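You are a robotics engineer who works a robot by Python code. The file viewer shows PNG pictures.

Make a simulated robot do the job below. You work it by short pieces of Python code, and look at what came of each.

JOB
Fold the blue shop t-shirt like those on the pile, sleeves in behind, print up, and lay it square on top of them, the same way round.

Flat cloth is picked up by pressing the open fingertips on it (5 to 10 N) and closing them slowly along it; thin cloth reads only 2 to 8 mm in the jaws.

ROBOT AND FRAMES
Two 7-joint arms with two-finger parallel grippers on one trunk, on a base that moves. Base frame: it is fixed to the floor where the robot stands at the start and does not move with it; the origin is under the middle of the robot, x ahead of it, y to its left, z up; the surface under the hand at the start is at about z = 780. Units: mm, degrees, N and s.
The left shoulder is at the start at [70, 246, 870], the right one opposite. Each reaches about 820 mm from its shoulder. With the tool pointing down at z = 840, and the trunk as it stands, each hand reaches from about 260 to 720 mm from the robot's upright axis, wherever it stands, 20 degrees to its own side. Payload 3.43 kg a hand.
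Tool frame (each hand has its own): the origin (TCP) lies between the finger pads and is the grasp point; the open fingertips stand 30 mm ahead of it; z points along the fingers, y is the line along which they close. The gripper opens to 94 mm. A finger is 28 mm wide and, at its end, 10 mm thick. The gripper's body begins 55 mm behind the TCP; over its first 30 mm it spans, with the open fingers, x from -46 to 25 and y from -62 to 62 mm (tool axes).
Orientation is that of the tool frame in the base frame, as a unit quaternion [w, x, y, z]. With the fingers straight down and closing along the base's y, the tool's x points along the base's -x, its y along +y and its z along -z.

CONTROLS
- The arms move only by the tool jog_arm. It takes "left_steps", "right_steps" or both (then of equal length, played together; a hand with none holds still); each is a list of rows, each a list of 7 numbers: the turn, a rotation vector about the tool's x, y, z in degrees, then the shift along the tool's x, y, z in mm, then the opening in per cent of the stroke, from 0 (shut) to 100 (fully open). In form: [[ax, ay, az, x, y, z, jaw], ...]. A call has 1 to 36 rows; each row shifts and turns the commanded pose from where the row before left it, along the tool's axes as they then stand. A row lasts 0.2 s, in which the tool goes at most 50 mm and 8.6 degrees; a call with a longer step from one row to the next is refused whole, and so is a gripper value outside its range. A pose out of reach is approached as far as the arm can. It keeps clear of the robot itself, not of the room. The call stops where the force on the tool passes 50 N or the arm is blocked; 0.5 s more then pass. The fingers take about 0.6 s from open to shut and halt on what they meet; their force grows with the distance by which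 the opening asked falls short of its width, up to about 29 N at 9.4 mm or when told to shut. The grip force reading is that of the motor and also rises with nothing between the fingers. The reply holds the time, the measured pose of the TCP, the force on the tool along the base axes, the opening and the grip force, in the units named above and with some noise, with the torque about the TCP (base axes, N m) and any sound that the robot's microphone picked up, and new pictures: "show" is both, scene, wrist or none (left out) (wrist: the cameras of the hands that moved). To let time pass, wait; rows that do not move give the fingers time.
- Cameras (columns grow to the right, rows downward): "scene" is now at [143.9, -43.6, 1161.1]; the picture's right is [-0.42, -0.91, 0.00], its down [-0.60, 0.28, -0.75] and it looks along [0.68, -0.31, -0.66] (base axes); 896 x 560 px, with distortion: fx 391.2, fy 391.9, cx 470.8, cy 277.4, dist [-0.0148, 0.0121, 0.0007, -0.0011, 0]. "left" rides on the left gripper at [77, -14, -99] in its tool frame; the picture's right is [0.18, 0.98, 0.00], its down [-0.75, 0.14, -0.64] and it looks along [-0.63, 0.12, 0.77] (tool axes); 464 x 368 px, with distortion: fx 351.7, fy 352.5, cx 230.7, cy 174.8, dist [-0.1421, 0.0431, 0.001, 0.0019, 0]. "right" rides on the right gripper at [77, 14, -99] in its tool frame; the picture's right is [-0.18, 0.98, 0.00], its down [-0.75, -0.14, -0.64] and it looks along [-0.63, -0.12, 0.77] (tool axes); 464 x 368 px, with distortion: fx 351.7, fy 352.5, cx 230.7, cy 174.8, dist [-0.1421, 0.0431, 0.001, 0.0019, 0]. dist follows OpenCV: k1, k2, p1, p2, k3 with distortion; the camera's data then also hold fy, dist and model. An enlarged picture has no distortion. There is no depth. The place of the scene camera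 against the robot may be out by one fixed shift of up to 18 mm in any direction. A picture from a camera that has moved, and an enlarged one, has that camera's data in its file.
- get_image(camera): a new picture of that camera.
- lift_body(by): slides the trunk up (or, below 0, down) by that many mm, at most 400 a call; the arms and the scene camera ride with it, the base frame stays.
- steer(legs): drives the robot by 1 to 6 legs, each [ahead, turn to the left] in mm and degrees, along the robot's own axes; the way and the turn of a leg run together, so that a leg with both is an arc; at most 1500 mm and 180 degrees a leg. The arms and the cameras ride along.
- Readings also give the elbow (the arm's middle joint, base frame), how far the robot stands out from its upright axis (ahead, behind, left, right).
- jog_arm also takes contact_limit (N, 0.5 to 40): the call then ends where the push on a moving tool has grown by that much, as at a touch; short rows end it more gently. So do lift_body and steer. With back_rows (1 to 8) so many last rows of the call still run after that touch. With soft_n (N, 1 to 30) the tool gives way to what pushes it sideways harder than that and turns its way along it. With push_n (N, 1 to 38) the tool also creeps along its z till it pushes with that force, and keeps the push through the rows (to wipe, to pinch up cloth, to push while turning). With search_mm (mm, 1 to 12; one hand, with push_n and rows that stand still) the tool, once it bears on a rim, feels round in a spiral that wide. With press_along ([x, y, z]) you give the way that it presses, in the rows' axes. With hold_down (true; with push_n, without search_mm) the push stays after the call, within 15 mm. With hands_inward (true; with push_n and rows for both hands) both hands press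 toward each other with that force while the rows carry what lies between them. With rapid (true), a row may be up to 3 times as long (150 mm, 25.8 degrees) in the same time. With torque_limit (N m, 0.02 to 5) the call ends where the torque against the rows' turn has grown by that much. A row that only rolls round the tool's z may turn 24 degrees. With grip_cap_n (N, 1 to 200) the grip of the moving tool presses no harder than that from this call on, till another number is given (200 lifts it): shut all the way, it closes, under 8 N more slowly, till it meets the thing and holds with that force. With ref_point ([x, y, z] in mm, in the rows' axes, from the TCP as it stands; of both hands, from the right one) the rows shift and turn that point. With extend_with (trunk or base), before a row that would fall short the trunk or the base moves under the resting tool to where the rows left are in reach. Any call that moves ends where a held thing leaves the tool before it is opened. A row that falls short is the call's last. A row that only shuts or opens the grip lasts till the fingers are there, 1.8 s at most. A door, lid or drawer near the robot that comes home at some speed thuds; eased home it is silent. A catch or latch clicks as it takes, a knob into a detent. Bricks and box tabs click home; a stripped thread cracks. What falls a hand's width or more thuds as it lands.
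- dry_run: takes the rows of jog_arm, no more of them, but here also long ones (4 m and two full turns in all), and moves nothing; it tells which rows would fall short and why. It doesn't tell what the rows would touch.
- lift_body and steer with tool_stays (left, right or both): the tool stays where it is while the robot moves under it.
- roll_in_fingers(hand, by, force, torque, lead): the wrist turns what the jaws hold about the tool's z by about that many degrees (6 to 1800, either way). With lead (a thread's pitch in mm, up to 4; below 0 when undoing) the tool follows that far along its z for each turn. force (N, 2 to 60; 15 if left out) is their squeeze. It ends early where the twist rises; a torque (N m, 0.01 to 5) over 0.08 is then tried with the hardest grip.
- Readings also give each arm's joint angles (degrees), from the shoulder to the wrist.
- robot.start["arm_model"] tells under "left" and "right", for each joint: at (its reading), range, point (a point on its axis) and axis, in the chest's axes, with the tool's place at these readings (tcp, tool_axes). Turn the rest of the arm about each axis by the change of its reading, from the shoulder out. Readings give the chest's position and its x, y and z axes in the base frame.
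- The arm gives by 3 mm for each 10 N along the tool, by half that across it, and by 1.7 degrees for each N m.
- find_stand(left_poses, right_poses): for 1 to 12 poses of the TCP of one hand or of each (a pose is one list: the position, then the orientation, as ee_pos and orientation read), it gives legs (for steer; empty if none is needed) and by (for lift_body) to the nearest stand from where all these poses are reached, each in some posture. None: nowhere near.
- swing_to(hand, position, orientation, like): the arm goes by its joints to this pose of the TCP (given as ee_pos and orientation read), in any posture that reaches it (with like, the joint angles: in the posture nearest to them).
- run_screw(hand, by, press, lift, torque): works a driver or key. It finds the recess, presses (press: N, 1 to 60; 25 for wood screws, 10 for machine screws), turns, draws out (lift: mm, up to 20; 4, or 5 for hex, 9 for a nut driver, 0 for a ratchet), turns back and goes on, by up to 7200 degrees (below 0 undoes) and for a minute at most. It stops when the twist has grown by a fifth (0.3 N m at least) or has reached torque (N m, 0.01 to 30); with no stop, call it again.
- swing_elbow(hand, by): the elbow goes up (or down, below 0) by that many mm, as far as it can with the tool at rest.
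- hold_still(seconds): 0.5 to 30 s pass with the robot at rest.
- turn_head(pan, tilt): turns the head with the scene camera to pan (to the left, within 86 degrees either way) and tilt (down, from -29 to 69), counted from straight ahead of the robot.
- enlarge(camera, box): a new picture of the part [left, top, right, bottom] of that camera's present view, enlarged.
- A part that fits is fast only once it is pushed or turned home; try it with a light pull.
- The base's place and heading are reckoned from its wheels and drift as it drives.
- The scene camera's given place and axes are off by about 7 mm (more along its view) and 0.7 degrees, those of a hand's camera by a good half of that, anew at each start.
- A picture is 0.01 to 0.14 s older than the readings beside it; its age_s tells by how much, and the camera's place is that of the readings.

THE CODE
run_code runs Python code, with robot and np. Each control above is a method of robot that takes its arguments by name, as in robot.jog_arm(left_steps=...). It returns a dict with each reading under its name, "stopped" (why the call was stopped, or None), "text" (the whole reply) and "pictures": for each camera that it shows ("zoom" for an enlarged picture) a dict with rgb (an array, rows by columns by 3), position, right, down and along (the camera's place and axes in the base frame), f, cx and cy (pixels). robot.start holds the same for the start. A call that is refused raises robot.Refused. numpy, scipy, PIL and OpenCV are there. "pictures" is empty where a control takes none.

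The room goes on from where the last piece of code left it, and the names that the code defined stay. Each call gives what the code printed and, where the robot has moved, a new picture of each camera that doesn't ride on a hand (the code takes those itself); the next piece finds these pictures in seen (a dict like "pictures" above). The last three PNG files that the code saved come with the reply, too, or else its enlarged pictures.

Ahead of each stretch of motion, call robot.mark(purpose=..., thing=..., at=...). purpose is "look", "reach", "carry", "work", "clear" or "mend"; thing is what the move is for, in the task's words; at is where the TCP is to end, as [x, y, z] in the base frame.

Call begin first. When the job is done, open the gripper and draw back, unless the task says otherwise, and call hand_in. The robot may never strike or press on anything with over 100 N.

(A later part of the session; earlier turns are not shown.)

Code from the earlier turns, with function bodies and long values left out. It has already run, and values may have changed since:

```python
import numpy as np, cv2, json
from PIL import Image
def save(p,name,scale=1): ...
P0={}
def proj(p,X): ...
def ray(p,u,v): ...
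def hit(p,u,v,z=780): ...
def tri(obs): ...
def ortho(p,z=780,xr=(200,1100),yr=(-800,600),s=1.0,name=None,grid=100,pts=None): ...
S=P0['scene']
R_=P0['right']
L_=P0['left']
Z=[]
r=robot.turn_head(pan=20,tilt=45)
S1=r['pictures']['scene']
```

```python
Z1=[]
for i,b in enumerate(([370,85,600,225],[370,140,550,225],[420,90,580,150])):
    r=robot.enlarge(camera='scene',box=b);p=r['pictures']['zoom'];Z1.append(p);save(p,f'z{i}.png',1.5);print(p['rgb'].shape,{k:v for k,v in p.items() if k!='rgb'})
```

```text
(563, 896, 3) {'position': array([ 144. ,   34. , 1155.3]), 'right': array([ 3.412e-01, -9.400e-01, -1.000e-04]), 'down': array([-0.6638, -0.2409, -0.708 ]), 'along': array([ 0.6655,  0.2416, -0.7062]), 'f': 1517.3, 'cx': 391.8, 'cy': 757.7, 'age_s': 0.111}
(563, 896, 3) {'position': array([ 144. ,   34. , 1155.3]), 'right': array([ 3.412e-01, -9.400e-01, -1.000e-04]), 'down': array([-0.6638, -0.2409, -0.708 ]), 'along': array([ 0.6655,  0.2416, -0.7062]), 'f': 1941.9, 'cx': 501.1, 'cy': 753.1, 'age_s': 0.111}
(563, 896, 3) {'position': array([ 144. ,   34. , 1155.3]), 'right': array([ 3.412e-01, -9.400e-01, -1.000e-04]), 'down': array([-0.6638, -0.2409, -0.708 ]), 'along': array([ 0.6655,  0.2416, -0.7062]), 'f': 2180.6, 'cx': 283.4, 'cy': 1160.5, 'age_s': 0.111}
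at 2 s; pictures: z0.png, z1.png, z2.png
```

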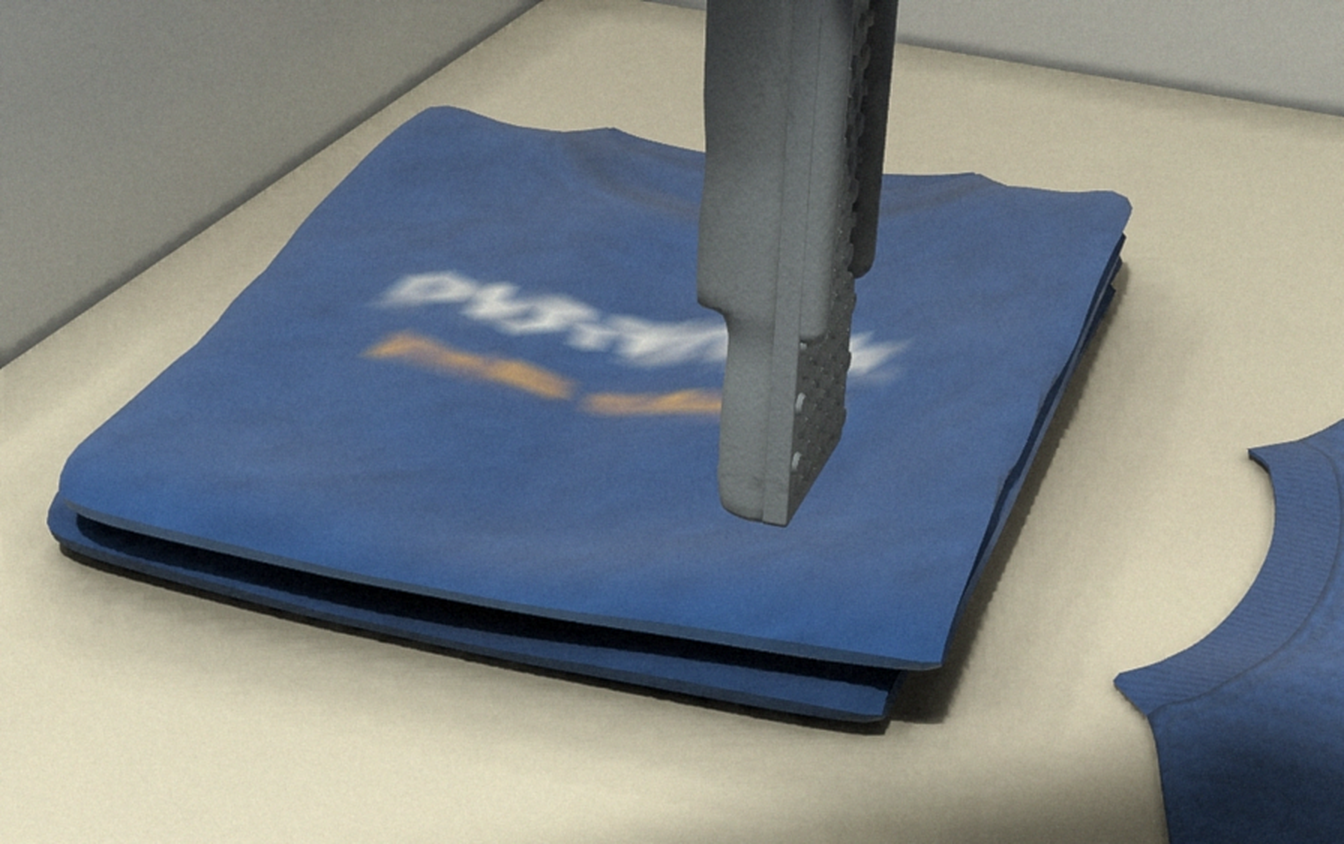

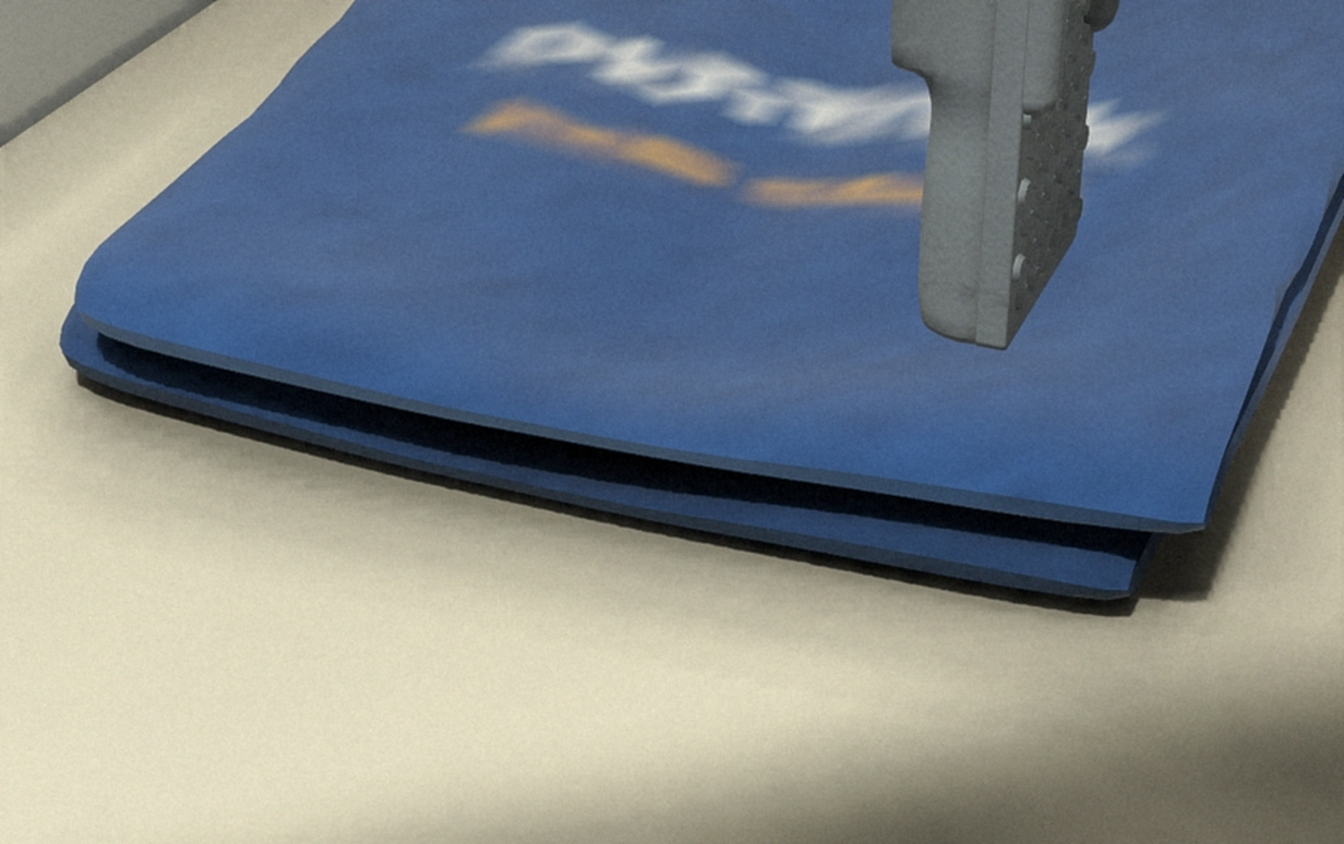

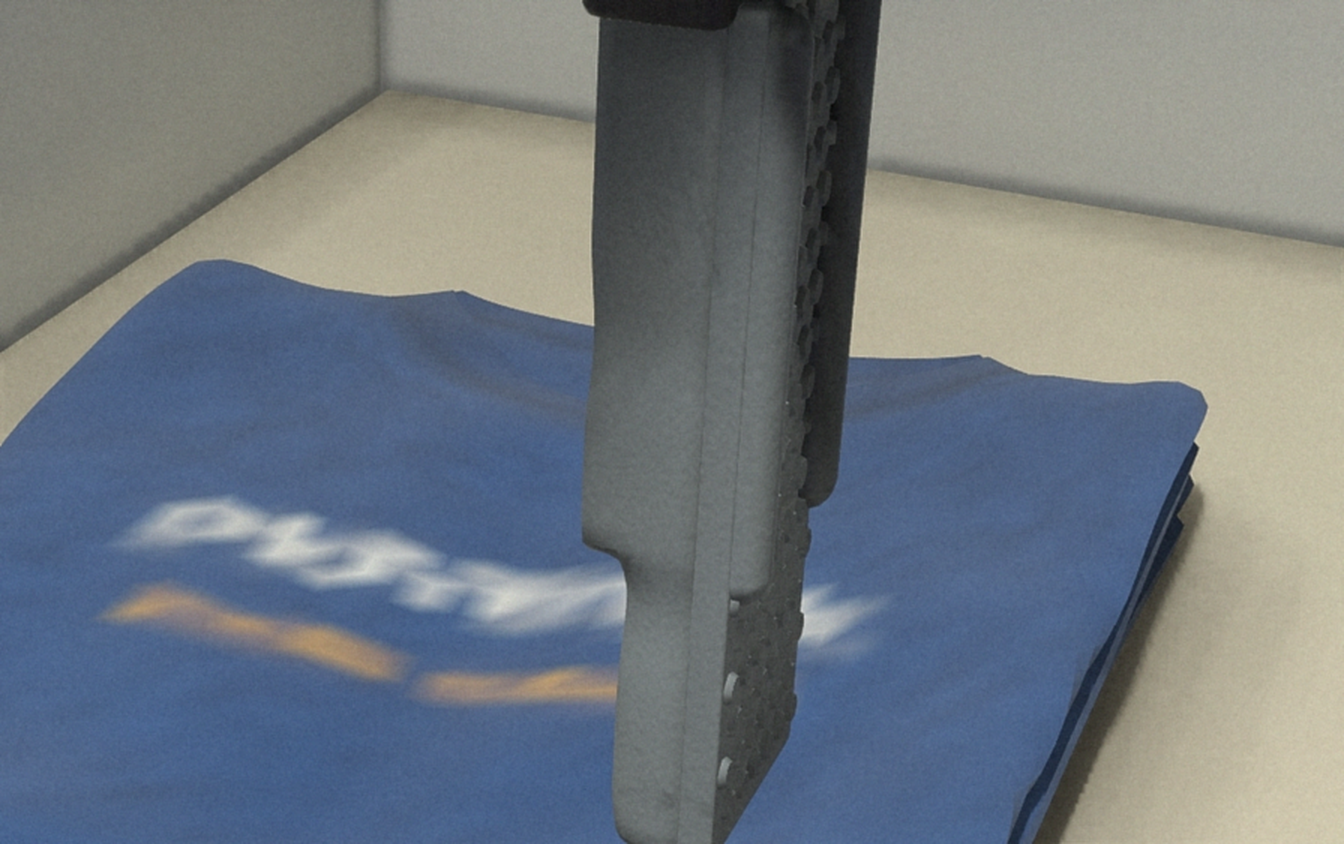

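```python
A=Z[0];B=Z1[0]
k=1/1.5
pairs=dict(NR=((556,329),(943,664)),FR=((563,60),(1128,198)),neckR=((470,70),(975,173)),neckL=((207,117),(611,128)),NRlow=((540,372),(884,716)),collarN=((667,291),(1115,682)),tabFL=((133,46),None),orangeR=((432,226),None),orangeL=((57,311),(362,353)))
for n,(a,b) in pairs.items():
    if b is None: continue
    print(n,tri([(A,*a),(B,b[0]*k,b[1]*k)]))
# fingertip inner corners (left hand): tip z=988.5, y=58.7+-47, x=420+-~9
for X in ([411,105.7,988.5],[429,105.7,988.5],[411,11.7,988.5],[429,11.7,988.5]):
    print(X,proj(B,X)*1.5,proj(A,X))
print(tri([(A,236,346),(B,787*k,526*k)]))
print(tri([(A,265,281),(B,843*k,432*k)]))
for z in (800,805,810,815):
    print(z,[hit(B,u*k,v*k,z)[:2].round(0).tolist() for u,v in ((943,664),(1130,196),(436,104),(58,500),(975,173),(611,128))])
```

```text
NR (array([705.39960166, 128.79766508, 791.06948785]), [np.float64(1.9041290819928907), np.float64(1.9041290819928256)])
FR (array([1045.77429869,  138.09968652,  790.63054018]), [np.float64(1.3820239700898576), np.float64(1.3820239700895998)])
neckR (array([1087.11432036,  206.19002401,  776.70779153]), [np.float64(2.7907959152756208), np.float64(2.79079591527548)])
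neckL (array([1073.1482753 ,  360.23341935,  780.42503359]), [np.float64(3.4591266929216573), np.float64(3.4591266929216786)])
NRlow (array([694.97479521, 142.27858888, 775.76695408]), [np.float64(1.0225863766505017), np.float64(1.022586376650603)])
collarN (array([754.81711568,  83.95291933, 765.15600968]), [np.float64(2.6825947106779404), np.float64(2.682594710677823)])
orangeL (array([815.60418359, 359.16673232, 798.48029914]), [np.float64(3.7351237302844953), np.float64(3.735123730284584)])
[411, 105.7, 988.5] [760.27836207 580.57633726] [216.19726622 402.0806065 ]
[429, 105.7, 988.5] [796.95087175 517.35299975] [235.47953352 354.31126407]
[411, 11.7, 988.5] [1467.02022169  714.71031331] [669.78018081 293.42501242]
[429, 11.7, 988.5] [1478.42338056  641.41454857] [668.05757852 255.0814465 ]
(array([436.83588622, 108.89648155, 984.08250594]), [np.float64(1.6120766457362845), np.float64(1.612076645736338)])
(array([465.81649135, 108.50284813, 984.21145774]), [np.float64(1.1384471296162006), np.float64(1.1384471296162189)])
800 [[688.0, 126.0], [1021.0, 135.0], [1015.0, 416.0], [684.0, 403.0], [1022.0, 195.0], [1016.0, 341.0]]
805 [[681.0, 125.0], [1009.0, 133.0], [1003.0, 410.0], [676.0, 398.0], [1010.0, 192.0], [1004.0, 336.0]]
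810 [[673.0, 123.0], [996.0, 132.0], [991.0, 405.0], [668.0, 393.0], [997.0, 190.0], [991.0, 332.0]]
815 [[665.0, 122.0], [984.0, 130.0], [978.0, 400.0], [661.0, 387.0], [985.0, 188.0], [979.0, 328.0]]
at 2 s; pictures: none, as the robot has not moved
```

```python
robot.mark(purpose='look',thing='room between the robot and the table',at=[420,59,1018])
r=robot.turn_head(pan=-15,tilt=69)
S2=r['pictures']['scene'];print({k:v for k,v in S2.items() if k!='rgb'})
save(S2,'s2.png',2)
ortho(S2,z=0,name='o2.png',xr=(-300,900),yr=(-800,800),s=0.8)
```

```text
{'position': array([ 113.5,  -17.1, 1120.6]), 'right': array([-0.2592, -0.9658,  0.    ]), 'down': array([-0.8994,  0.2414, -0.3644]), 'along': array([ 0.3519, -0.0944, -0.9312]), 'f': 391.2, 'cx': 470.8, 'cy': 277.4, 'fy': 391.9, 'dist': array([-0.0148,  0.0121,  0.0007, -0.0011,  0.    ]), 'model': 'radial', 'age_s': 0.122}
at 3 s; pictures: scene, s2.png, o2.png
```

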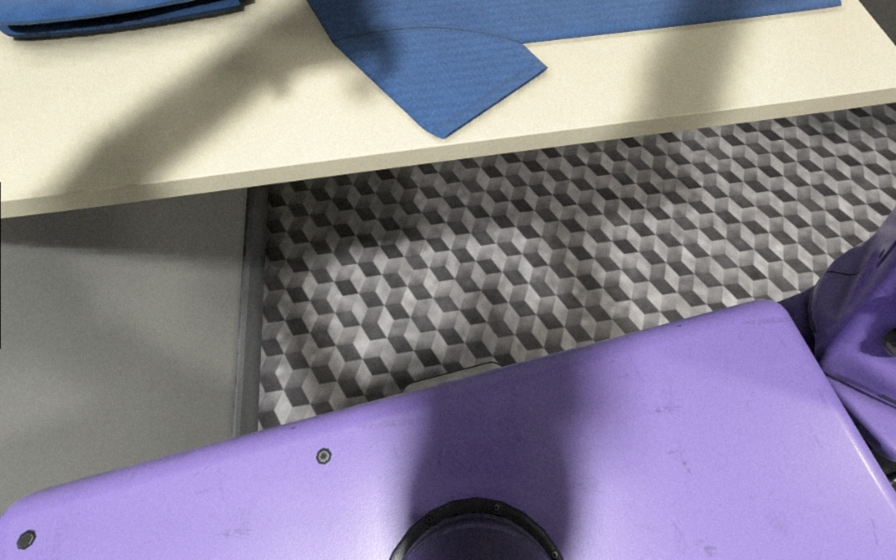

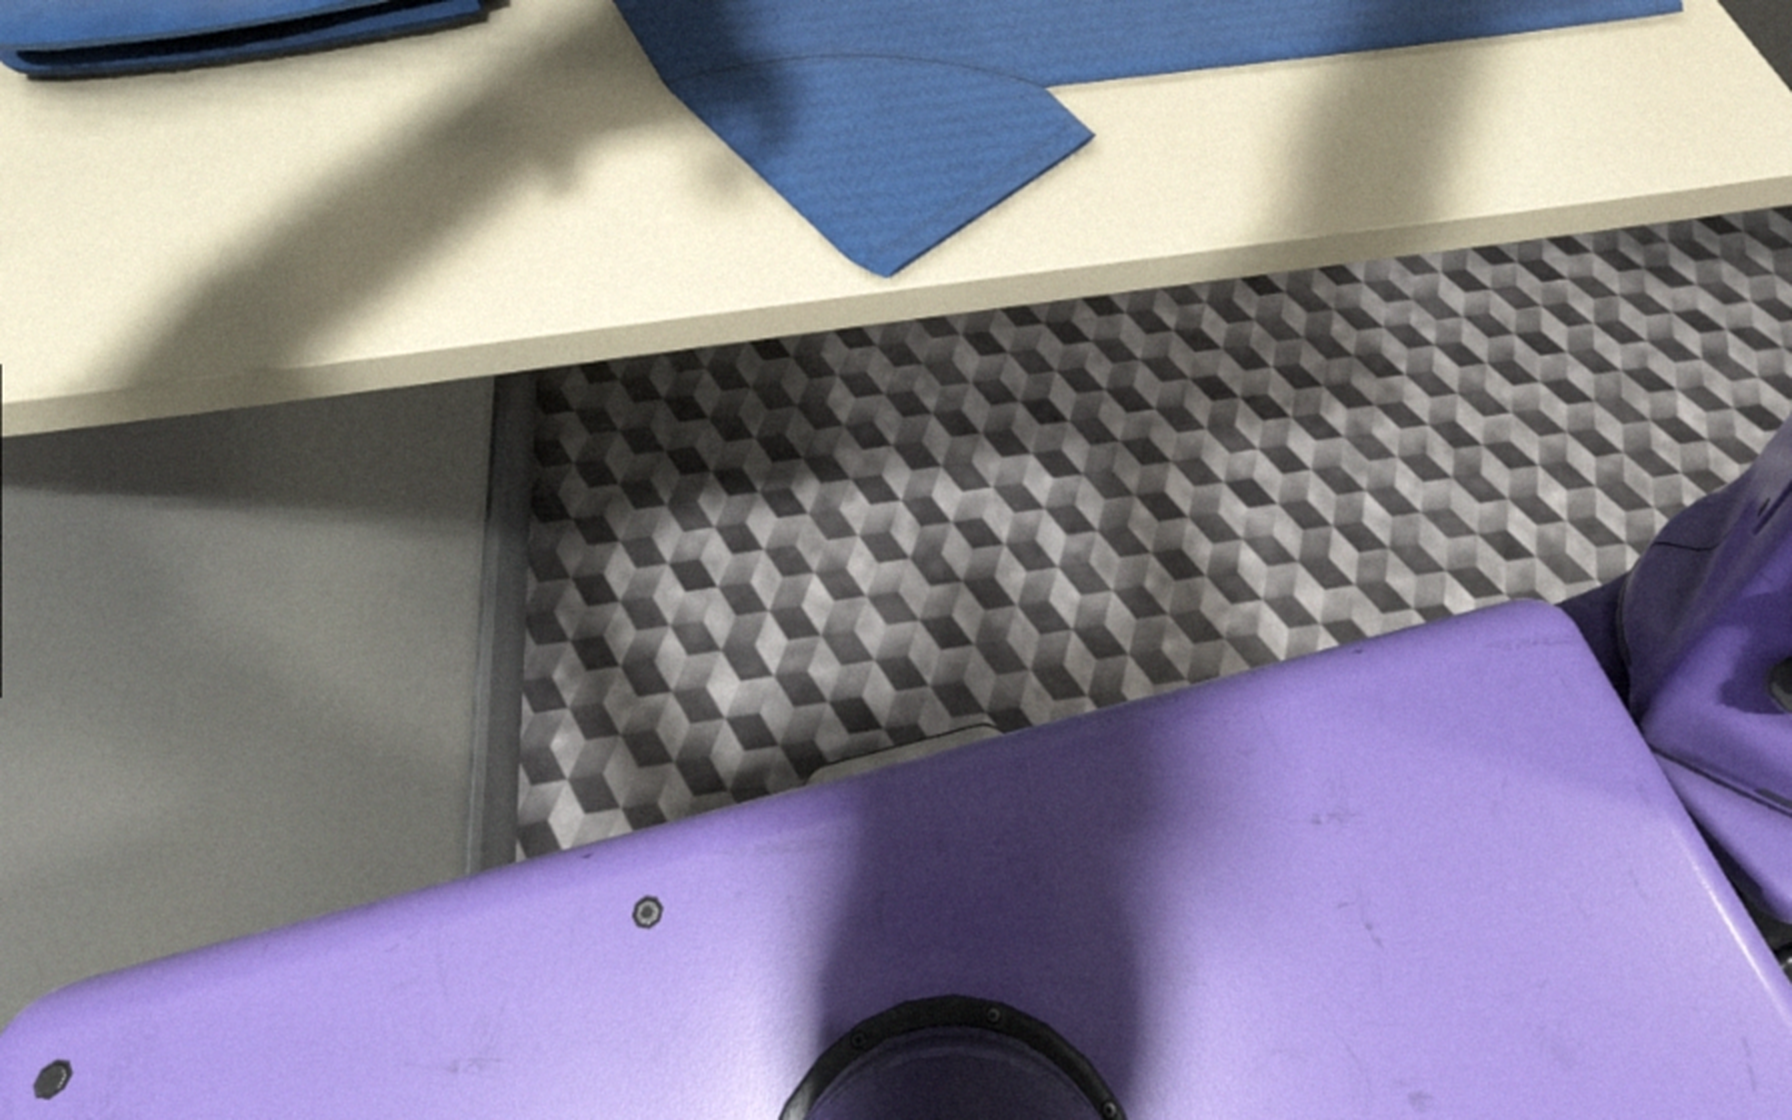

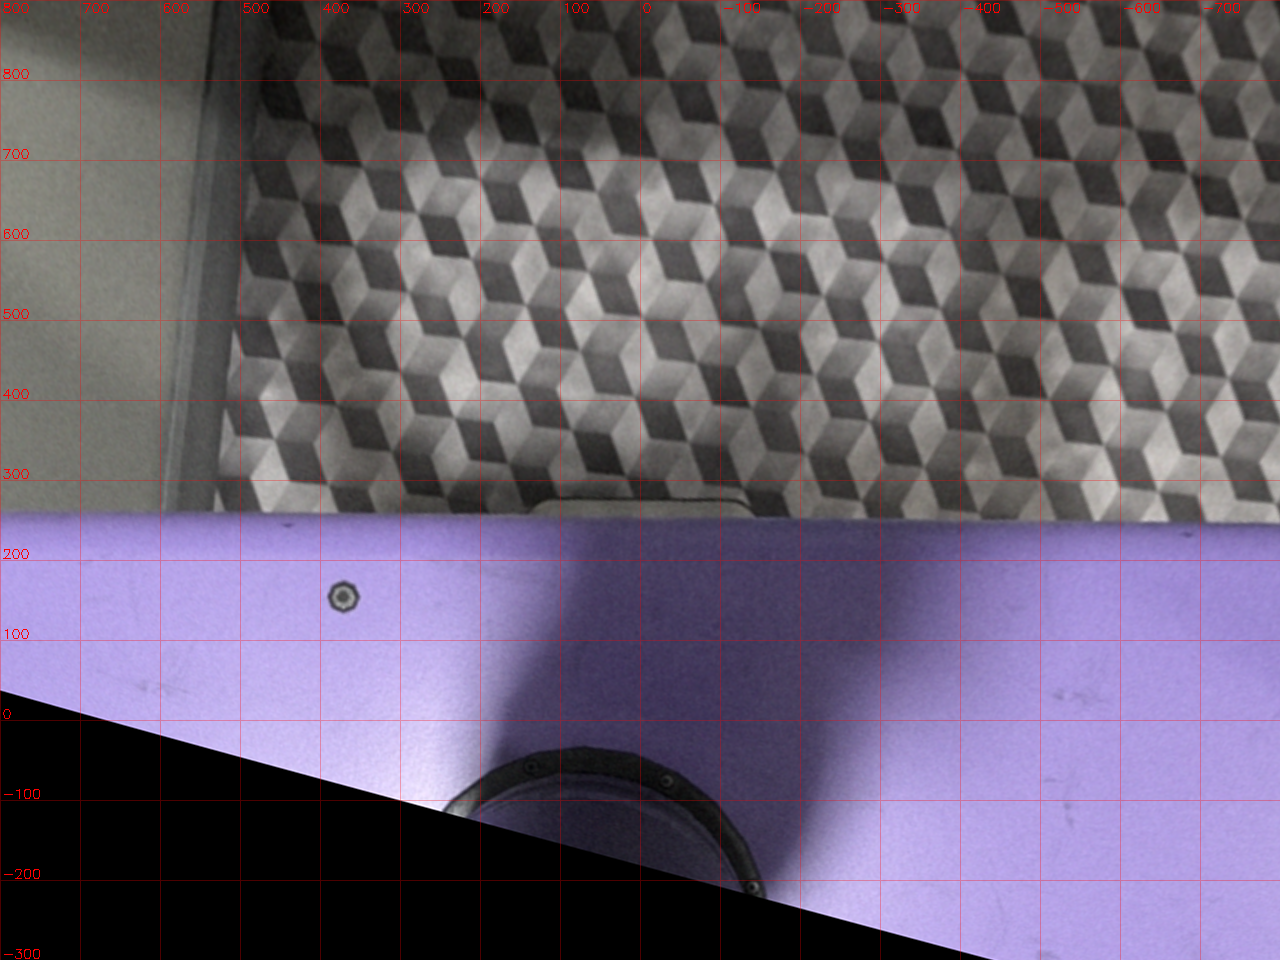

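```python
from scipy.optimize import least_squares
from scipy.spatial.transform import Rotation as Rot
def camfix(p,rv,t,shift=np.zeros(3)):
    M=np.stack([p['right'],p['down'],p['along']],1)
    M2=M@Rot.from_rotvec(np.radians(rv)).as_matrix()
    q=dict(p);q['right'],q['down'],q['along']=M2.T;q['position']=np.array(p['position'])+M@t+shift
    return q
obs={'S':dict(hemN=(1376,460),pitN=(905,568),slN1=(952,604),slN2=(773,764),shN=(566,608),neckN=(484,508),slF1=(787,276),pitF=(780,296),slF2=(672,266),tabN=(1540,556),tabFL=(100,332),hemF=(1104,256),tabF=(1074,222),shF=(578,336)),
'S1':dict(pitN=(1515,665),slN1=(1560,738),slN2=(1281,767),shN=(1152,514),neckN=(1123,398),slF1=(1514,289),pitF=(1495,308),slF2=(1385,238),tabFL=(930,162),neckF=(1169,320),tabNL=(475,472)),
'S2':dict(hemN=(1682,11),pitN=(1047,87),slN1=(1096,135),slN2=(888,278),shN=(667,87)),
'R':dict(hemN=(150,162),pitN=(824,97),slN1=(806,21)),'L':dict(shN=(372,278),neckN=(417,451))}
cams=dict(S=S,S1=S1,S2=S2,R=R_,L=L_)
names=sorted({n for o in obs.values() for n in o})
x0p=[]
for n in names:
    for c in obs:
        if n in obs[c]: x0p+=list(hit(cams[c],obs[c][n][0]/2,obs[c][n][1]/2)[:2]);break
def unpack(x):
    cs={c:camfix(cams[c],x[0:3],x[3:6],x[6:9]) for c in('S','S1','S2')}
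    cs['L']=camfix(L_,x[9:12],x[12:15]);cs['R']=camfix(R_,x[15:18],x[18:21])
    return cs,780+x[21],x[22:].reshape(-1,2)
def res(x):
    cs,z,P=unpack(x);r=[]
    for c in obs:
        for n,uv in obs[c].items():
            X=list(P[names.index(n)])+[z+(0 if n.startswith('tab') else 2)]
            r+=list((proj(cs[c],X)-(np.array(uv)/2-.25))/0.7)
    r+=list(x[0:3]/0.45)+list(x[3:6]/np.array([4,4,6]))+list(x[6:9]/7)+list(x[9:12]/.25)+list(x[12:15]/2.5)+list(x[15:18]/.25)+list(x[18:21]/2.5)+[x[21]/4]
    # table corners square
    g=lambda n:P[names.index(n)]
    a=g('tabNL')-g('tabN');b=g('tabF')-g('tabN');c=g('tabFL')-g('tabNL')
    r+=list((b-c)/4)+[(a@b)/np.linalg.norm(a)/3]
    return np.array(r)
sol=least_squares(res,np.r_[np.zeros(22),x0p])
print(sol.cost,sol.x[:22].round(2))
cs,zt,Pt=unpack(sol.x);F={n:Pt[i] for i,n in enumerate(names)}
for n in names: print(n,F[n].round(0))
CAL=sol.x[:22].copy()
def fs(p): return camfix(p,CAL[0:3],CAL[3:6],CAL[6:9])
A2,B2=fs(A),fs(B)
for n,(a,b) in pairs.items():
    if b is None: continue
    X,e=tri([(A2,*a),(B2,b[0]*k,b[1]*k)]);print(n,X.round(0),np.round(e,1))
print(tri([(A2,236,346),(B2,787*k,526*k)]))
print(tri([(A2,556,329),(B2,943*k,664*k),(cs['L'],493/2,434/2)]))
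print(tri([(A2,540,372),(B2,884*k,716*k),(cs['L'],512/2,415/2),(cs['S2'],479/2,14/2)]))
```

```text
15.075415269883267 [  0.57  -0.18  -0.5    0.62   2.12  -9.27  -2.81   1.49 -12.91   0.05
   0.06  -0.05   0.24  -0.71  -0.36  -0.12  -0.12   0.3   -0.06   2.09
  -0.63  -0.  ]
hemF [ 969. -651.]
hemN [ 481. -601.]
neckF [868.  69.]
neckN [716.  84.]
pitF [1013. -234.]
pitN [ 517. -187.]
shF [999. -11.]
shN [575.  36.]
slF1 [1068. -258.]
slF2 [1159. -136.]
slN1 [ 471. -203.]
slN2 [398. -60.]
tabF [1106. -690.]
tabFL [1214.  448.]
tabN [ 342. -617.]
tabNL [447. 522.]
NR [672. 127. 803.] [0.2 0.2]
FR [994. 138. 807.] [1.3 1.3]
neckR [1039.  205.  792.] [0.2 0.2]
neckL [1028.  354.  793.] [0.1 0.1]
NRlow [662. 140. 789.] [1.1 1.1]
collarN [723.  85. 778.] [0.5 0.5]
orangeL [782. 352. 807.] [0.6 0.6]
(array([407.92213184, 104.37099615, 989.17999455]), [np.float64(0.15418336899740145), np.float64(0.15418336899735957)])
(array([659.87692423, 124.59158157, 810.99283201]), [np.float64(1.1750886239219305), np.float64(0.5733762657141177), np.float64(0.920985225872058)])
(array([663.70044381, 140.78054061, 786.95061158]), [np.float64(0.7110531955682666), np.float64(1.7272535541694565), np.float64(0.695916775387377), np.float64(1.848739760109918)])
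at 3 s; pictures: none, as the robot has not moved
```

```python
for z in (804,808,812):
    print(z,[hit(B2,u*k,v*k,z)[:2].round(0).tolist() for u,v in ((943,664),(1130,196),(436,104),(58,500),(975,173),(611,128))])
ortho(B2,z=808,xr=(600,1080),yr=(50,480),s=2,name='opile.png',grid=50)
AM=robot.start['arm_model']
def rotm(a,th):
    a=np.asarray(a,float);a=a/np.linalg.norm(a);K=np.array([[0,-a[2],a[1]],[a[2],0,-a[0]],[-a[1],a[0],0]])
    return np.eye(3)+np.sin(th)*K+(1-np.cos(th))*K@K
def fk(h,q,full=False):
    m=AM[h];R=np.eye(3);t=np.zeros(3);pts=[];axs=[]
    for i in range(7):
        p=np.array(m['point'][i]);a=np.array(m['axis'][i])
        pts.append(R@p+t);axs.append(R@a)
        Ri=rotm(a,np.radians(q[i]-m['at'][i]))
        t=t+R@(p-Ri@p);R=R@Ri
    P=R@np.array(m['tcp'])+t;O=R@np.array(m['tool_axes']).T
    return (P,O,np.array(pts),np.array(axs)) if full else (P,O)
def ik(h,P,O,q0,it=60):
    q=np.array(q0,float);lo,hi=np.array(AM[h]['range']).T;lo=lo+2;hi=hi-2
    for _ in range(it):
        p,o,pts,axs=fk(h,q,True)
        e=np.r_[P-p,200*Rot.from_matrix(O@o.T).as_rotvec()]
        if np.linalg.norm(e)<0.3:break
        J=np.vstack([np.cross(axs,p-pts).T,200*axs.T])
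        w=np.ones(7)
        for rep in range(3):
            Jw=J*w;dq=np.degrees(w*(Jw.T@np.linalg.solve(Jw@Jw.T+150*np.eye(6),e)))
            blk=((q<=lo+1e-6)&(dq<0))|((q>=hi-1e-6)&(dq>0))
            if not blk.any():break
            w[blk]=0
        dq*=min(1,12/max(1e-9,np.abs(dq).max()))
        q=np.clip(q+dq,lo,hi)
    p,o=fk(h,q)
    return q,np.linalg.norm(P-p),np.degrees(np.linalg.norm(Rot.from_matrix(O@o.T).as_rotvec()))
for h in('left','right'):
    p,o,pts,axs=fk(h,AM[h]['at'],True)
    print(h,np.linalg.norm(pts[3]-pts[1]),np.linalg.norm(pts[5]-pts[3]),np.linalg.norm(p-pts[5]))
    q=np.array(AM[h]['at']);
    for e in (2,10,20,30,45,60,90,120,144):
        q[3]=e;p,o,pts,axs=fk(h,q,True);print(e,np.linalg.norm(pts[5]-pts[1]).round(0),end='; ')
    print()
    print(fk(h,np.zeros(7),True)[2].round(0),fk(h,np.zeros(7))[1].round(2))
```

```text
804 [[672.0, 127.0], [1008.0, 139.0], [999.0, 418.0], [665.0, 399.0], [1008.0, 199.0], [1000.0, 344.0]]
808 [[665.0, 126.0], [997.0, 138.0], [989.0, 414.0], [658.0, 395.0], [998.0, 197.0], [990.0, 340.0]]
812 [[659.0, 125.0], [987.0, 137.0], [979.0, 409.0], [652.0, 390.0], [988.0, 195.0], [980.0, 336.0]]
left 291.05013313860553 335.7414630336861 190.00026315771248
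2 625.0; 10 627.0; 20 625.0; 30 618.0; 45 599.0; 60 570.0; 90 484.0; 120 365.0; 144 253.0; 
[[  70.  177.    0.]
 [  70.  246.    0.]
 [  70.  246.  -87.]
 [  40.  246. -289.]
 [  70.  246. -396.]
 [  70.  246. -624.]
 [  70.  246. -679.]] [[-1. -0. -0.]
 [-0.  1. -0.]
 [ 0. -0. -1.]]
right 291.025875138277 335.82552017379504 190.00021052619917
2 625.0; 10 627.0; 20 625.0; 30 618.0; 45 599.0; 60 571.0; 90 484.0; 120 365.0; 144 253.0; 
[[  70. -177.    0.]
 [  70. -246.    0.]
 [  70. -246.  -87.]
 [  40. -246. -289.]
 [  70. -246. -396.]
 [  70. -246. -624.]
 [  70. -246. -679.]] [[-1.  0. -0.]
 [ 0.  1. -0.]
 [ 0. -0. -1.]]
at 3 s; pictures: opile.png
```

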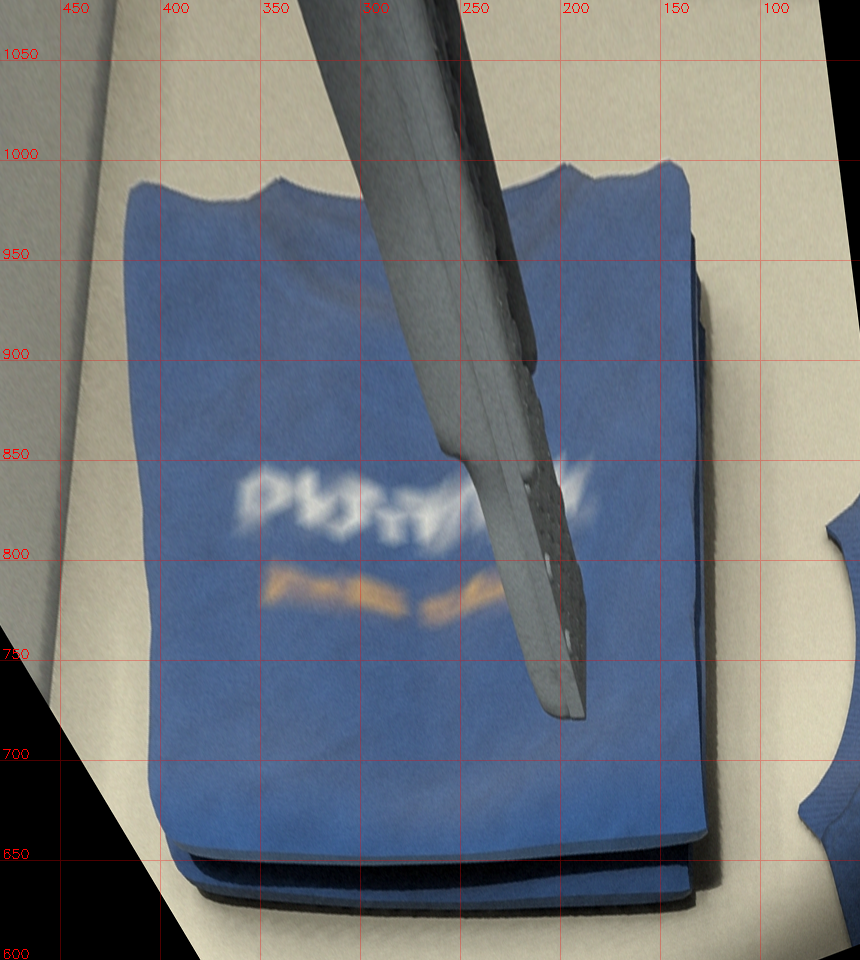

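```python
def Rz(d): return Rot.from_euler('z',d,degrees=True).as_matrix()
def Ry(d): return Rot.from_euler('y',d,degrees=True).as_matrix()
def Rx(d): return Rot.from_euler('x',d,degrees=True).as_matrix()
TH=-5.6;RT=Rz(TH);R0=np.diag([-1.,1,-1])
def W(a,b,z): return RT@np.array([a,b,z],float)
def T(X):
    X=np.array(list(X)+[780]*(3-len(X)),float);return RT.T@X
def O(psi=0,fwd=0,left=0):  # yaw, fingers leaning to +a, fingers leaning to +b (table frame)
    return RT@Rx(left)@Ry(-fwd)@Rz(psi)@R0
def q2R(q): return Rot.from_quat([q[1],q[2],q[3],q[0]]).as_matrix()
def R2q(R):
    q=Rot.from_matrix(R).as_quat();return [float(q[3]),float(q[0]),float(q[1]),float(q[2])]
for n in names: print(n,T(F[n])[:2].round(0),end='; ')
print()
def chestpose(a,b,hd,z): return W(a,b,z),Rz(TH+hd)
def sim(h,stand,poses,q0,verbose=True,n=6):
    c,Rc=chestpose(*stand);q=np.array(q0,float);out=[]
    from scipy.spatial.transform import Slerp
    for P,R in poses:
        Pl,Rl=Rc.T@(P-c),Rc.T@R
        p0,r0=fk(h,q);sl=Slerp([0,1],Rot.from_matrix([r0,Rl]))
        for t in np.linspace(0,1,n+1)[1:]:
            q,e1,e2=ik(h,p0+(Pl-p0)*t,sl(t).as_matrix(),q)
        pts=fk(h,q,True)[2]
        if verbose: print(h,T(P).round(0),'err',round(e1),round(e2),'q',q.round(0),'elb',T(c+Rc@pts[3]).round(0),'d',round(np.linalg.norm(pts[5]-pts[1])))
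    return q
st1=(40,-2,-9.5,1100)
ql=sim('left',st1,[(W(447,-30,900),O(90)),(W(447,-30,812),O(90)),(W(275,-30,830),O(90)),(W(442,-30,965),O(90,-5)),(W(601,-30,830),O(90,-18)),(W(660,-30,830),O(90,0))],AM['left']['at'])
qr=sim('right',st1,[(W(570,-520,900),O(-45)),(W(570,-520,812),O(-45)),(W(390,-520,830),O(-45)),(W(442,-520,870),O(-45,-5)),(W(512,-520,830),O(-45,-20)),(W(560,-520,830),O(-45,0))],AM['right']['at'])
st2=(230,-170,-5,1080)
ql=sim('left',st2,[(W(915,-30,812),O(90)),(W(722,-30,965),O(90,15)),(W(560,-30,830),O(90,30))],ql)
qr=sim('right',st2,[(W(795,-520,812),O(45)),(W(722,-520,870),O(45,15)),(W(650,-520,830),O(45,30))],qr)
```

```text
hemF [1028. -554.]; hemN [ 537. -552.]; neckF [857. 153.]; neckN [704. 153.]; pitF [1031. -134.]; pitN [ 533. -136.]; shF [996.  87.]; shN [569.  92.]; slF1 [1088. -153.]; slF2 [1166.  -22.]; slN1 [ 488. -156.]; slN2 [402. -21.]; tabF [1168. -579.]; tabFL [1164.  565.]; tabN [ 400. -581.]; tabNL [394. 564.]; 
left [447. -30. 900.] err 0 0 q [115.  25.  64. 113.  83.  81. -24.] elb [ 416.  284. 1204.] d 395
left [447. -30. 812.] err 0 0 q [105.  22.  59. 110.  76.  72. -17.] elb [ 432.  266. 1160.] d 407
left [275. -30. 830.] err 0 0 q [107.  14.  64. 134.  66.  75.  16.] elb [ 432.  226. 1171.] d 299
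left [442. -30. 965.] err 0 0 q [119.  27.  70. 110.  91.  91. -33.] elb [ 405.  294. 1223.] d 407
left [601. -30. 830.] err 0 0 q [ 96.   9.  60.  56.  96.  98. -72.] elb [ 439.  201. 1115.] d 579
left [660. -30. 830.] err 0 0 q [ 97.   9.  60.  57.  89.  84. -63.] elb [ 439.  201. 1121.] d 578
right [ 570. -520.  900.] err 0 0 q [109.  -9. -54.  62.  82. -86.  19.] elb [ 348. -283. 1176.] d 567
right [ 570. -520.  812.] err 0 0 q [ 99.  -7. -53.  58.  83. -77.  15.] elb [ 356. -294. 1127.] d 575
right [ 390. -520.  830.] err 0 0 q [114. -17. -53. 106.  91. -66. -23.] elb [ 342. -239. 1198.] d 424
right [ 442. -520.  870.] err 0 0 q [114. -17. -55.  93.  83. -77.  -4.] elb [ 341. -238. 1199.] d 473
right [ 512. -520.  830.] err 0 0 q [ 99.  -6. -53.  56.  74. -96.  29.] elb [ 355. -297. 1127.] d 580
right [ 560. -520.  830.] err 0 0 q [103.  -8. -52.  63.  82. -77.  13.] elb [ 354. -286. 1145.] d 564
left [915. -30. 812.] err 0 0 q [ 94.  14.  58.  40.  91.  88. -90.] elb [ 611.   89. 1083.] d 607
left [722. -30. 965.] err 0 0 q [132.  48.  56. 119.  75.  85. -47.] elb [ 505.  255. 1209.] d 372
left [560. -30. 830.] err 43 10 q [ 78.  50.  80. 142.   8. 118. -29.] elb [ 542.  252. 1030.] d 263
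right [ 795. -520.  812.] err 0 0 q [112. -21. -38.  75.  71. -68. -64.] elb [ 549. -358. 1164.] d 532
right [ 722. -520.  870.] err 0 0 q [140. -20. -24. 110.  74. -42. -95.] elb [ 484. -349. 1273.] d 408
right [ 650. -520.  830.] err 0 0 q [ 144.  -10.  -18.  133.  134.  -33. -168.] elb [ 472. -396. 1296.] d 306
at 3 s; pictures: none, as the robot has not moved
```

```python
def brief(r):
    print('t',r['t'],'stopped',r['stopped'])
    for h in('left','right'):
        R=RT.T@q2R(r[h+'_orientation'])
        print(h,'T',T(r[h+'_ee_pos']).round(1),'z',R[:,2].round(2),'y',R[:,1].round(2),'F',r[h+'_contact_force'],'w',r[h+'_gripper_width'],'g',r[h+'_grasp_force'],'q',np.round(r[h+'_joint angles']).tolist(),'elb',T(r[h+'_elbow']).round(0))
    x,y,hd=r['robot x, y, heading'];print('base T',T([x,y])[:2].round(0),round(hd-TH,1),'chest',r['chest position'],'out',r['stands out'])
    extra=[l for l in r['text'].split('\n') if l.split(':')[0] not in robot.start]
    if extra: print(extra)
robot.mark(purpose='reach',thing='near sleeve and near hem corner of the blue t-shirt',at=W(447,-30,812).round(0).tolist())
r=robot.steer(legs=[[40,-15]]);brief(r)
r=robot.lift_body(by=230,tool_stays='both');brief(r)
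r=robot.turn_head(pan=-5,tilt=52);last=r
S3=r['pictures']['scene']
def orthoT(p,z=782,ar=(300,1200),br=(-650,600),s=1.0,name=None,grid=100,pts=None):
    q=dict(p)
    for kk in('position','right','down','along'): q[kk]=RT.T@np.array(p[kk])
    return ortho(q,z,ar,br,s,name,grid,pts)
def fs(p,r=None):
    hd=(r or last)['robot x, y, heading'][2]
    return camfix(p,CAL[0:3],CAL[3:6],Rz(hd)@CAL[6:9])
def fh(p,h): return camfix(p,CAL[9:12],CAL[12:15]) if h=='left' else camfix(p,CAL[15:18],CAL[18:21])
orthoT(fs(S3),name='o.png',pts=[T(F[n]) for n in names]);
```

```text
t 4.6 stopped None
left T [ 465.   -11.7 1018.1] z [-0.  0. -1.] y [ 0.16  0.99 -0.  ] F [-0.3, 0.1, -0.8] w 93.9 g 0.0 q [147.0, 19.0, 72.0, 78.0, 93.0, 132.0, -171.0] elb [ 320.  273. 1103.]
right T [ 387.1 -451.8 1081.7] z [ 0.  0. -1.] y [0.16 0.99 0.  ] F [0.3, 0.3, 0.1] w 93.9 g 0.1 q [160.0, -16.0, -55.0, 69.0, 82.0, -142.0, 12.0] elb [ 188. -218. 1133.]
base T [39. -0.] -9.1 chest [40.6, -5.6, 870.1] out [480.0, 270.0, 390.0, 450.0]
t 5.5 stopped None
left T [ 464.9  -11.7 1017.6] z [-0.  0. -1.] y [ 0.16  0.99 -0.  ] F [0.2, 0.1, 0.0] w 93.9 g 0.0 q [145.0, 21.0, 72.0, 83.0, 94.0, 128.0, -167.0] elb [ 327.  280. 1115.]
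right T [ 387.  -451.8 1081.4] z [ 0. -0. -1.] y [ 0.16  0.99 -0.  ] F [0.1, 0.4, -0.3] w 93.9 g 0.0 q [159.0, -19.0, -57.0, 74.0, 80.0, -136.0, 6.0] elb [ 195. -205. 1148.]
base T [39. -0.] -9.1 chest [40.4, -5.3, 889.9] out [480.0, 270.0, 400.0, 450.0]
['right hand out of reach, approached as far as the arm can: row 1']
at 7 s; pictures: scene, o.png
```

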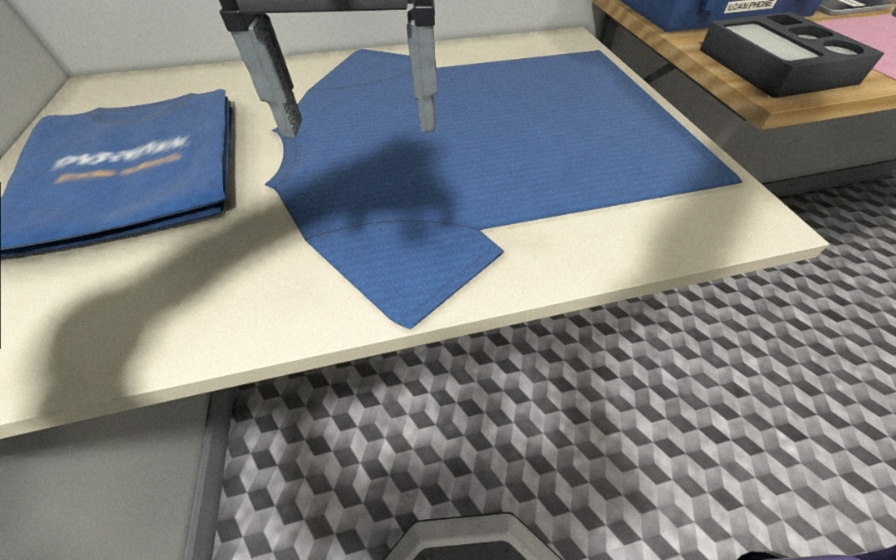

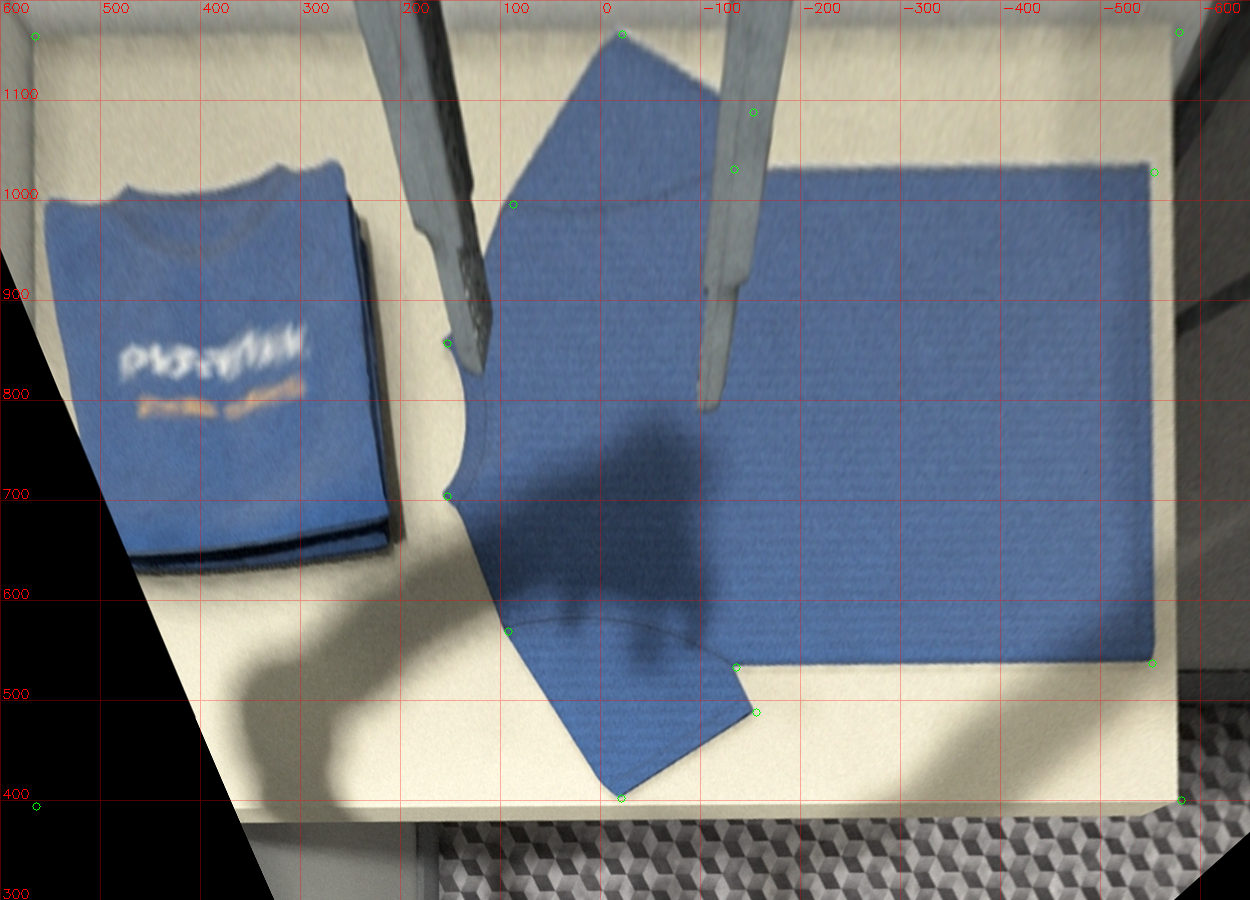

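```python
from scipy.spatial.transform import Slerp
from scipy.interpolate import PchipInterpolator
def cur(h,r=None):
    r=r or last
    return np.array(r[h+'_ee_pos'],float),q2R(r[h+'_orientation'])
def rows_from(P0_,R0_,poses):
    rows=[];P,R=P0_,R0_
    for Pn,Rn,j in poses:
        rv=np.degrees(Rot.from_matrix(R.T@Rn).as_rotvec());d=R.T@(Pn-P)
        rows.append([float(v) for v in list(rv)+list(d)+[np.clip(j,0,100)]]);P,R=Pn,Rn
    return rows
def path(start,keys,ease=True):
    # start=(P,R,jaw); keys=[(nrows,P,R,jaw),...]; smooth through keys
    ts=np.cumsum([0]+[k_[0] for k_ in keys]);Ps=np.array([start[0]]+[k_[1] for k_ in keys]);Js=[start[2]]+[k_[3] for k_ in keys]
    Rs=Slerp(ts,Rot.from_matrix([start[1]]+[k_[2] for k_ in keys]))
    t=np.arange(1,ts[-1]+1)
    Pp=PchipInterpolator(ts,Ps)(t) if ease and len(keys)>1 else np.stack([np.interp(t,ts,Ps[:,i]) for i in range(3)],1)
    return [(Pp[i],Rs(tt).as_matrix(),float(np.interp(tt,ts,Js))) for i,tt in enumerate(t)]
JAW={'left':100.,'right':100.}
def mk(h,keys,ease=True):
    P,R=cur(h);rows=rows_from(P,R,path((P,R,JAW[h]),keys,ease));a=np.array(rows)
    print(h,len(rows),'rows; max turn %.1f, max step %.1f'%(np.linalg.norm(a[:,:3],axis=1).max(),np.linalg.norm(a[:,3:6],axis=1).max()))
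    return rows
def go(L=None,R=None,ease=True,dry=False,**kw):
    global last
    a={}
    if L: a['left_steps']=mk('left',L,ease)
    if R: a['right_steps']=mk('right',R,ease)
    if dry:
        r=robot.dry_run(**a);print(r['text']);return r
    r=robot.jog_arm(**a,**kw);last=r
    if L: JAW['left']=L[-1][3]
    if R: JAW['right']=R[-1][3]
    brief(r);return r
L=[(13,W(447,-30,860),O(90),60),(2,W(447,-30,812),O(90),60),(5,W(275,-30,830),O(90),0),(6,W(442,-30,965),O(90,-5),0),(6,W(601,-30,830),O(90,-18),0),(3,W(660,-30,830),O(90,0),30)]
R=[(13,W(570,-520,860),O(-45),60),(2,W(570,-520,812),O(-45),60),(5,W(390,-520,830),O(-45),0),(6,W(442,-520,870),O(-45,-5),0),(6,W(512,-520,830),O(-45,-20),0),(3,W(560,-520,830),O(-45,0),30)]
go(L,R,dry=True);
```

```text
left 35 rows; max turn 7.6, max step 51.1
right 35 rows; max turn 6.7, max step 53.4
every row is in reach
at 7 s; pictures: scene
```

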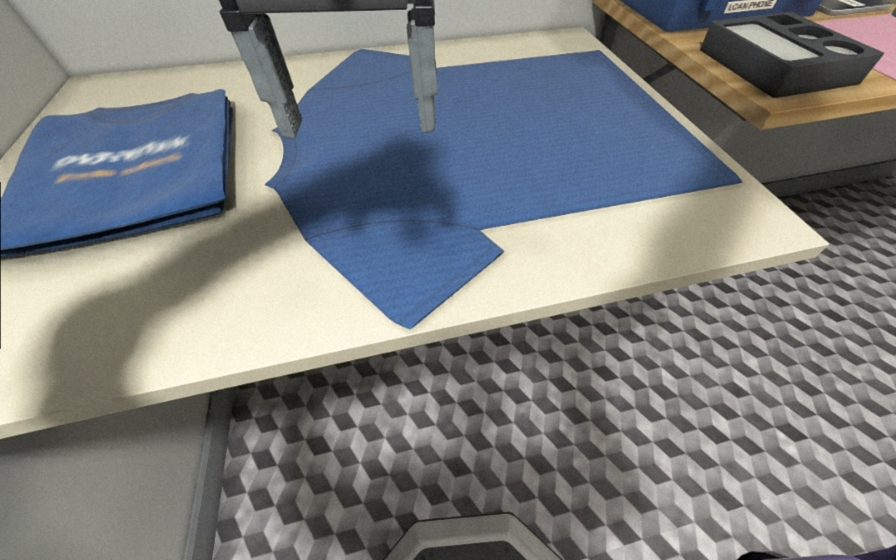

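```python
r=go([(14,W(447,-30,840),O(82),60)],[(14,W(568,-521,840),O(-45),60)],show='wrist')
def pair(r,name='w.png',sc=2):
    ims=[r['pictures'][h]['rgb'] for h in('left','right') if h in r['pictures']]
    im=Image.fromarray(np.hstack(ims).astype(np.uint8));im.resize((im.width*sc,im.height*sc),Image.LANCZOS).save(name)
pair(r)
a=orthoT(fh(r['pictures']['left'],'left'),ar=(350,550),br=(-130,70),s=3,grid=50,pts=[T(F[n]) for n in names])
b=orthoT(fh(r['pictures']['right'],'right'),ar=(480,680),br=(-620,-420),s=3,grid=50,pts=[T(F[n]) for n in names])
Image.fromarray(np.hstack([a,b])).save('o.png')
```

```text
left 14 rows; max turn 6.5, max step 12.9
right 14 rows; max turn 2.6, max step 22.1
t 10.5 stopped None
left T [447.1 -30.4 840.4] z [ 0.  0. -1.] y [-0.99  0.14 -0.  ] F [0.5, 0.0, 1.4] w 55.9 g 0.0 q [130.0, 26.0, 72.0, 107.0, 94.0, 99.0, -46.0] elb [ 377.  296. 1060.]
right T [ 567.2 -520.5  840. ] z [-0.  0. -1.] y [0.71 0.71 0.  ] F [-0.3, 0.1, 0.2] w 55.9 g 0.0 q [123.0, -5.0, -53.0, 55.0, 78.0, -104.0, 32.0] elb [ 321. -293. 1032.]
base T [39. -0.] -9.1 chest [40.4, -5.3, 890.0] out [650.0, 270.0, 410.0, 480.0]
["left joints allow a turn about the tool's z of: [120.0, -220.0]", "right joints allow a turn about the tool's z of: [140.0, -210.0]"]
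at 11 s; pictures: scene, w.png, o.png
```

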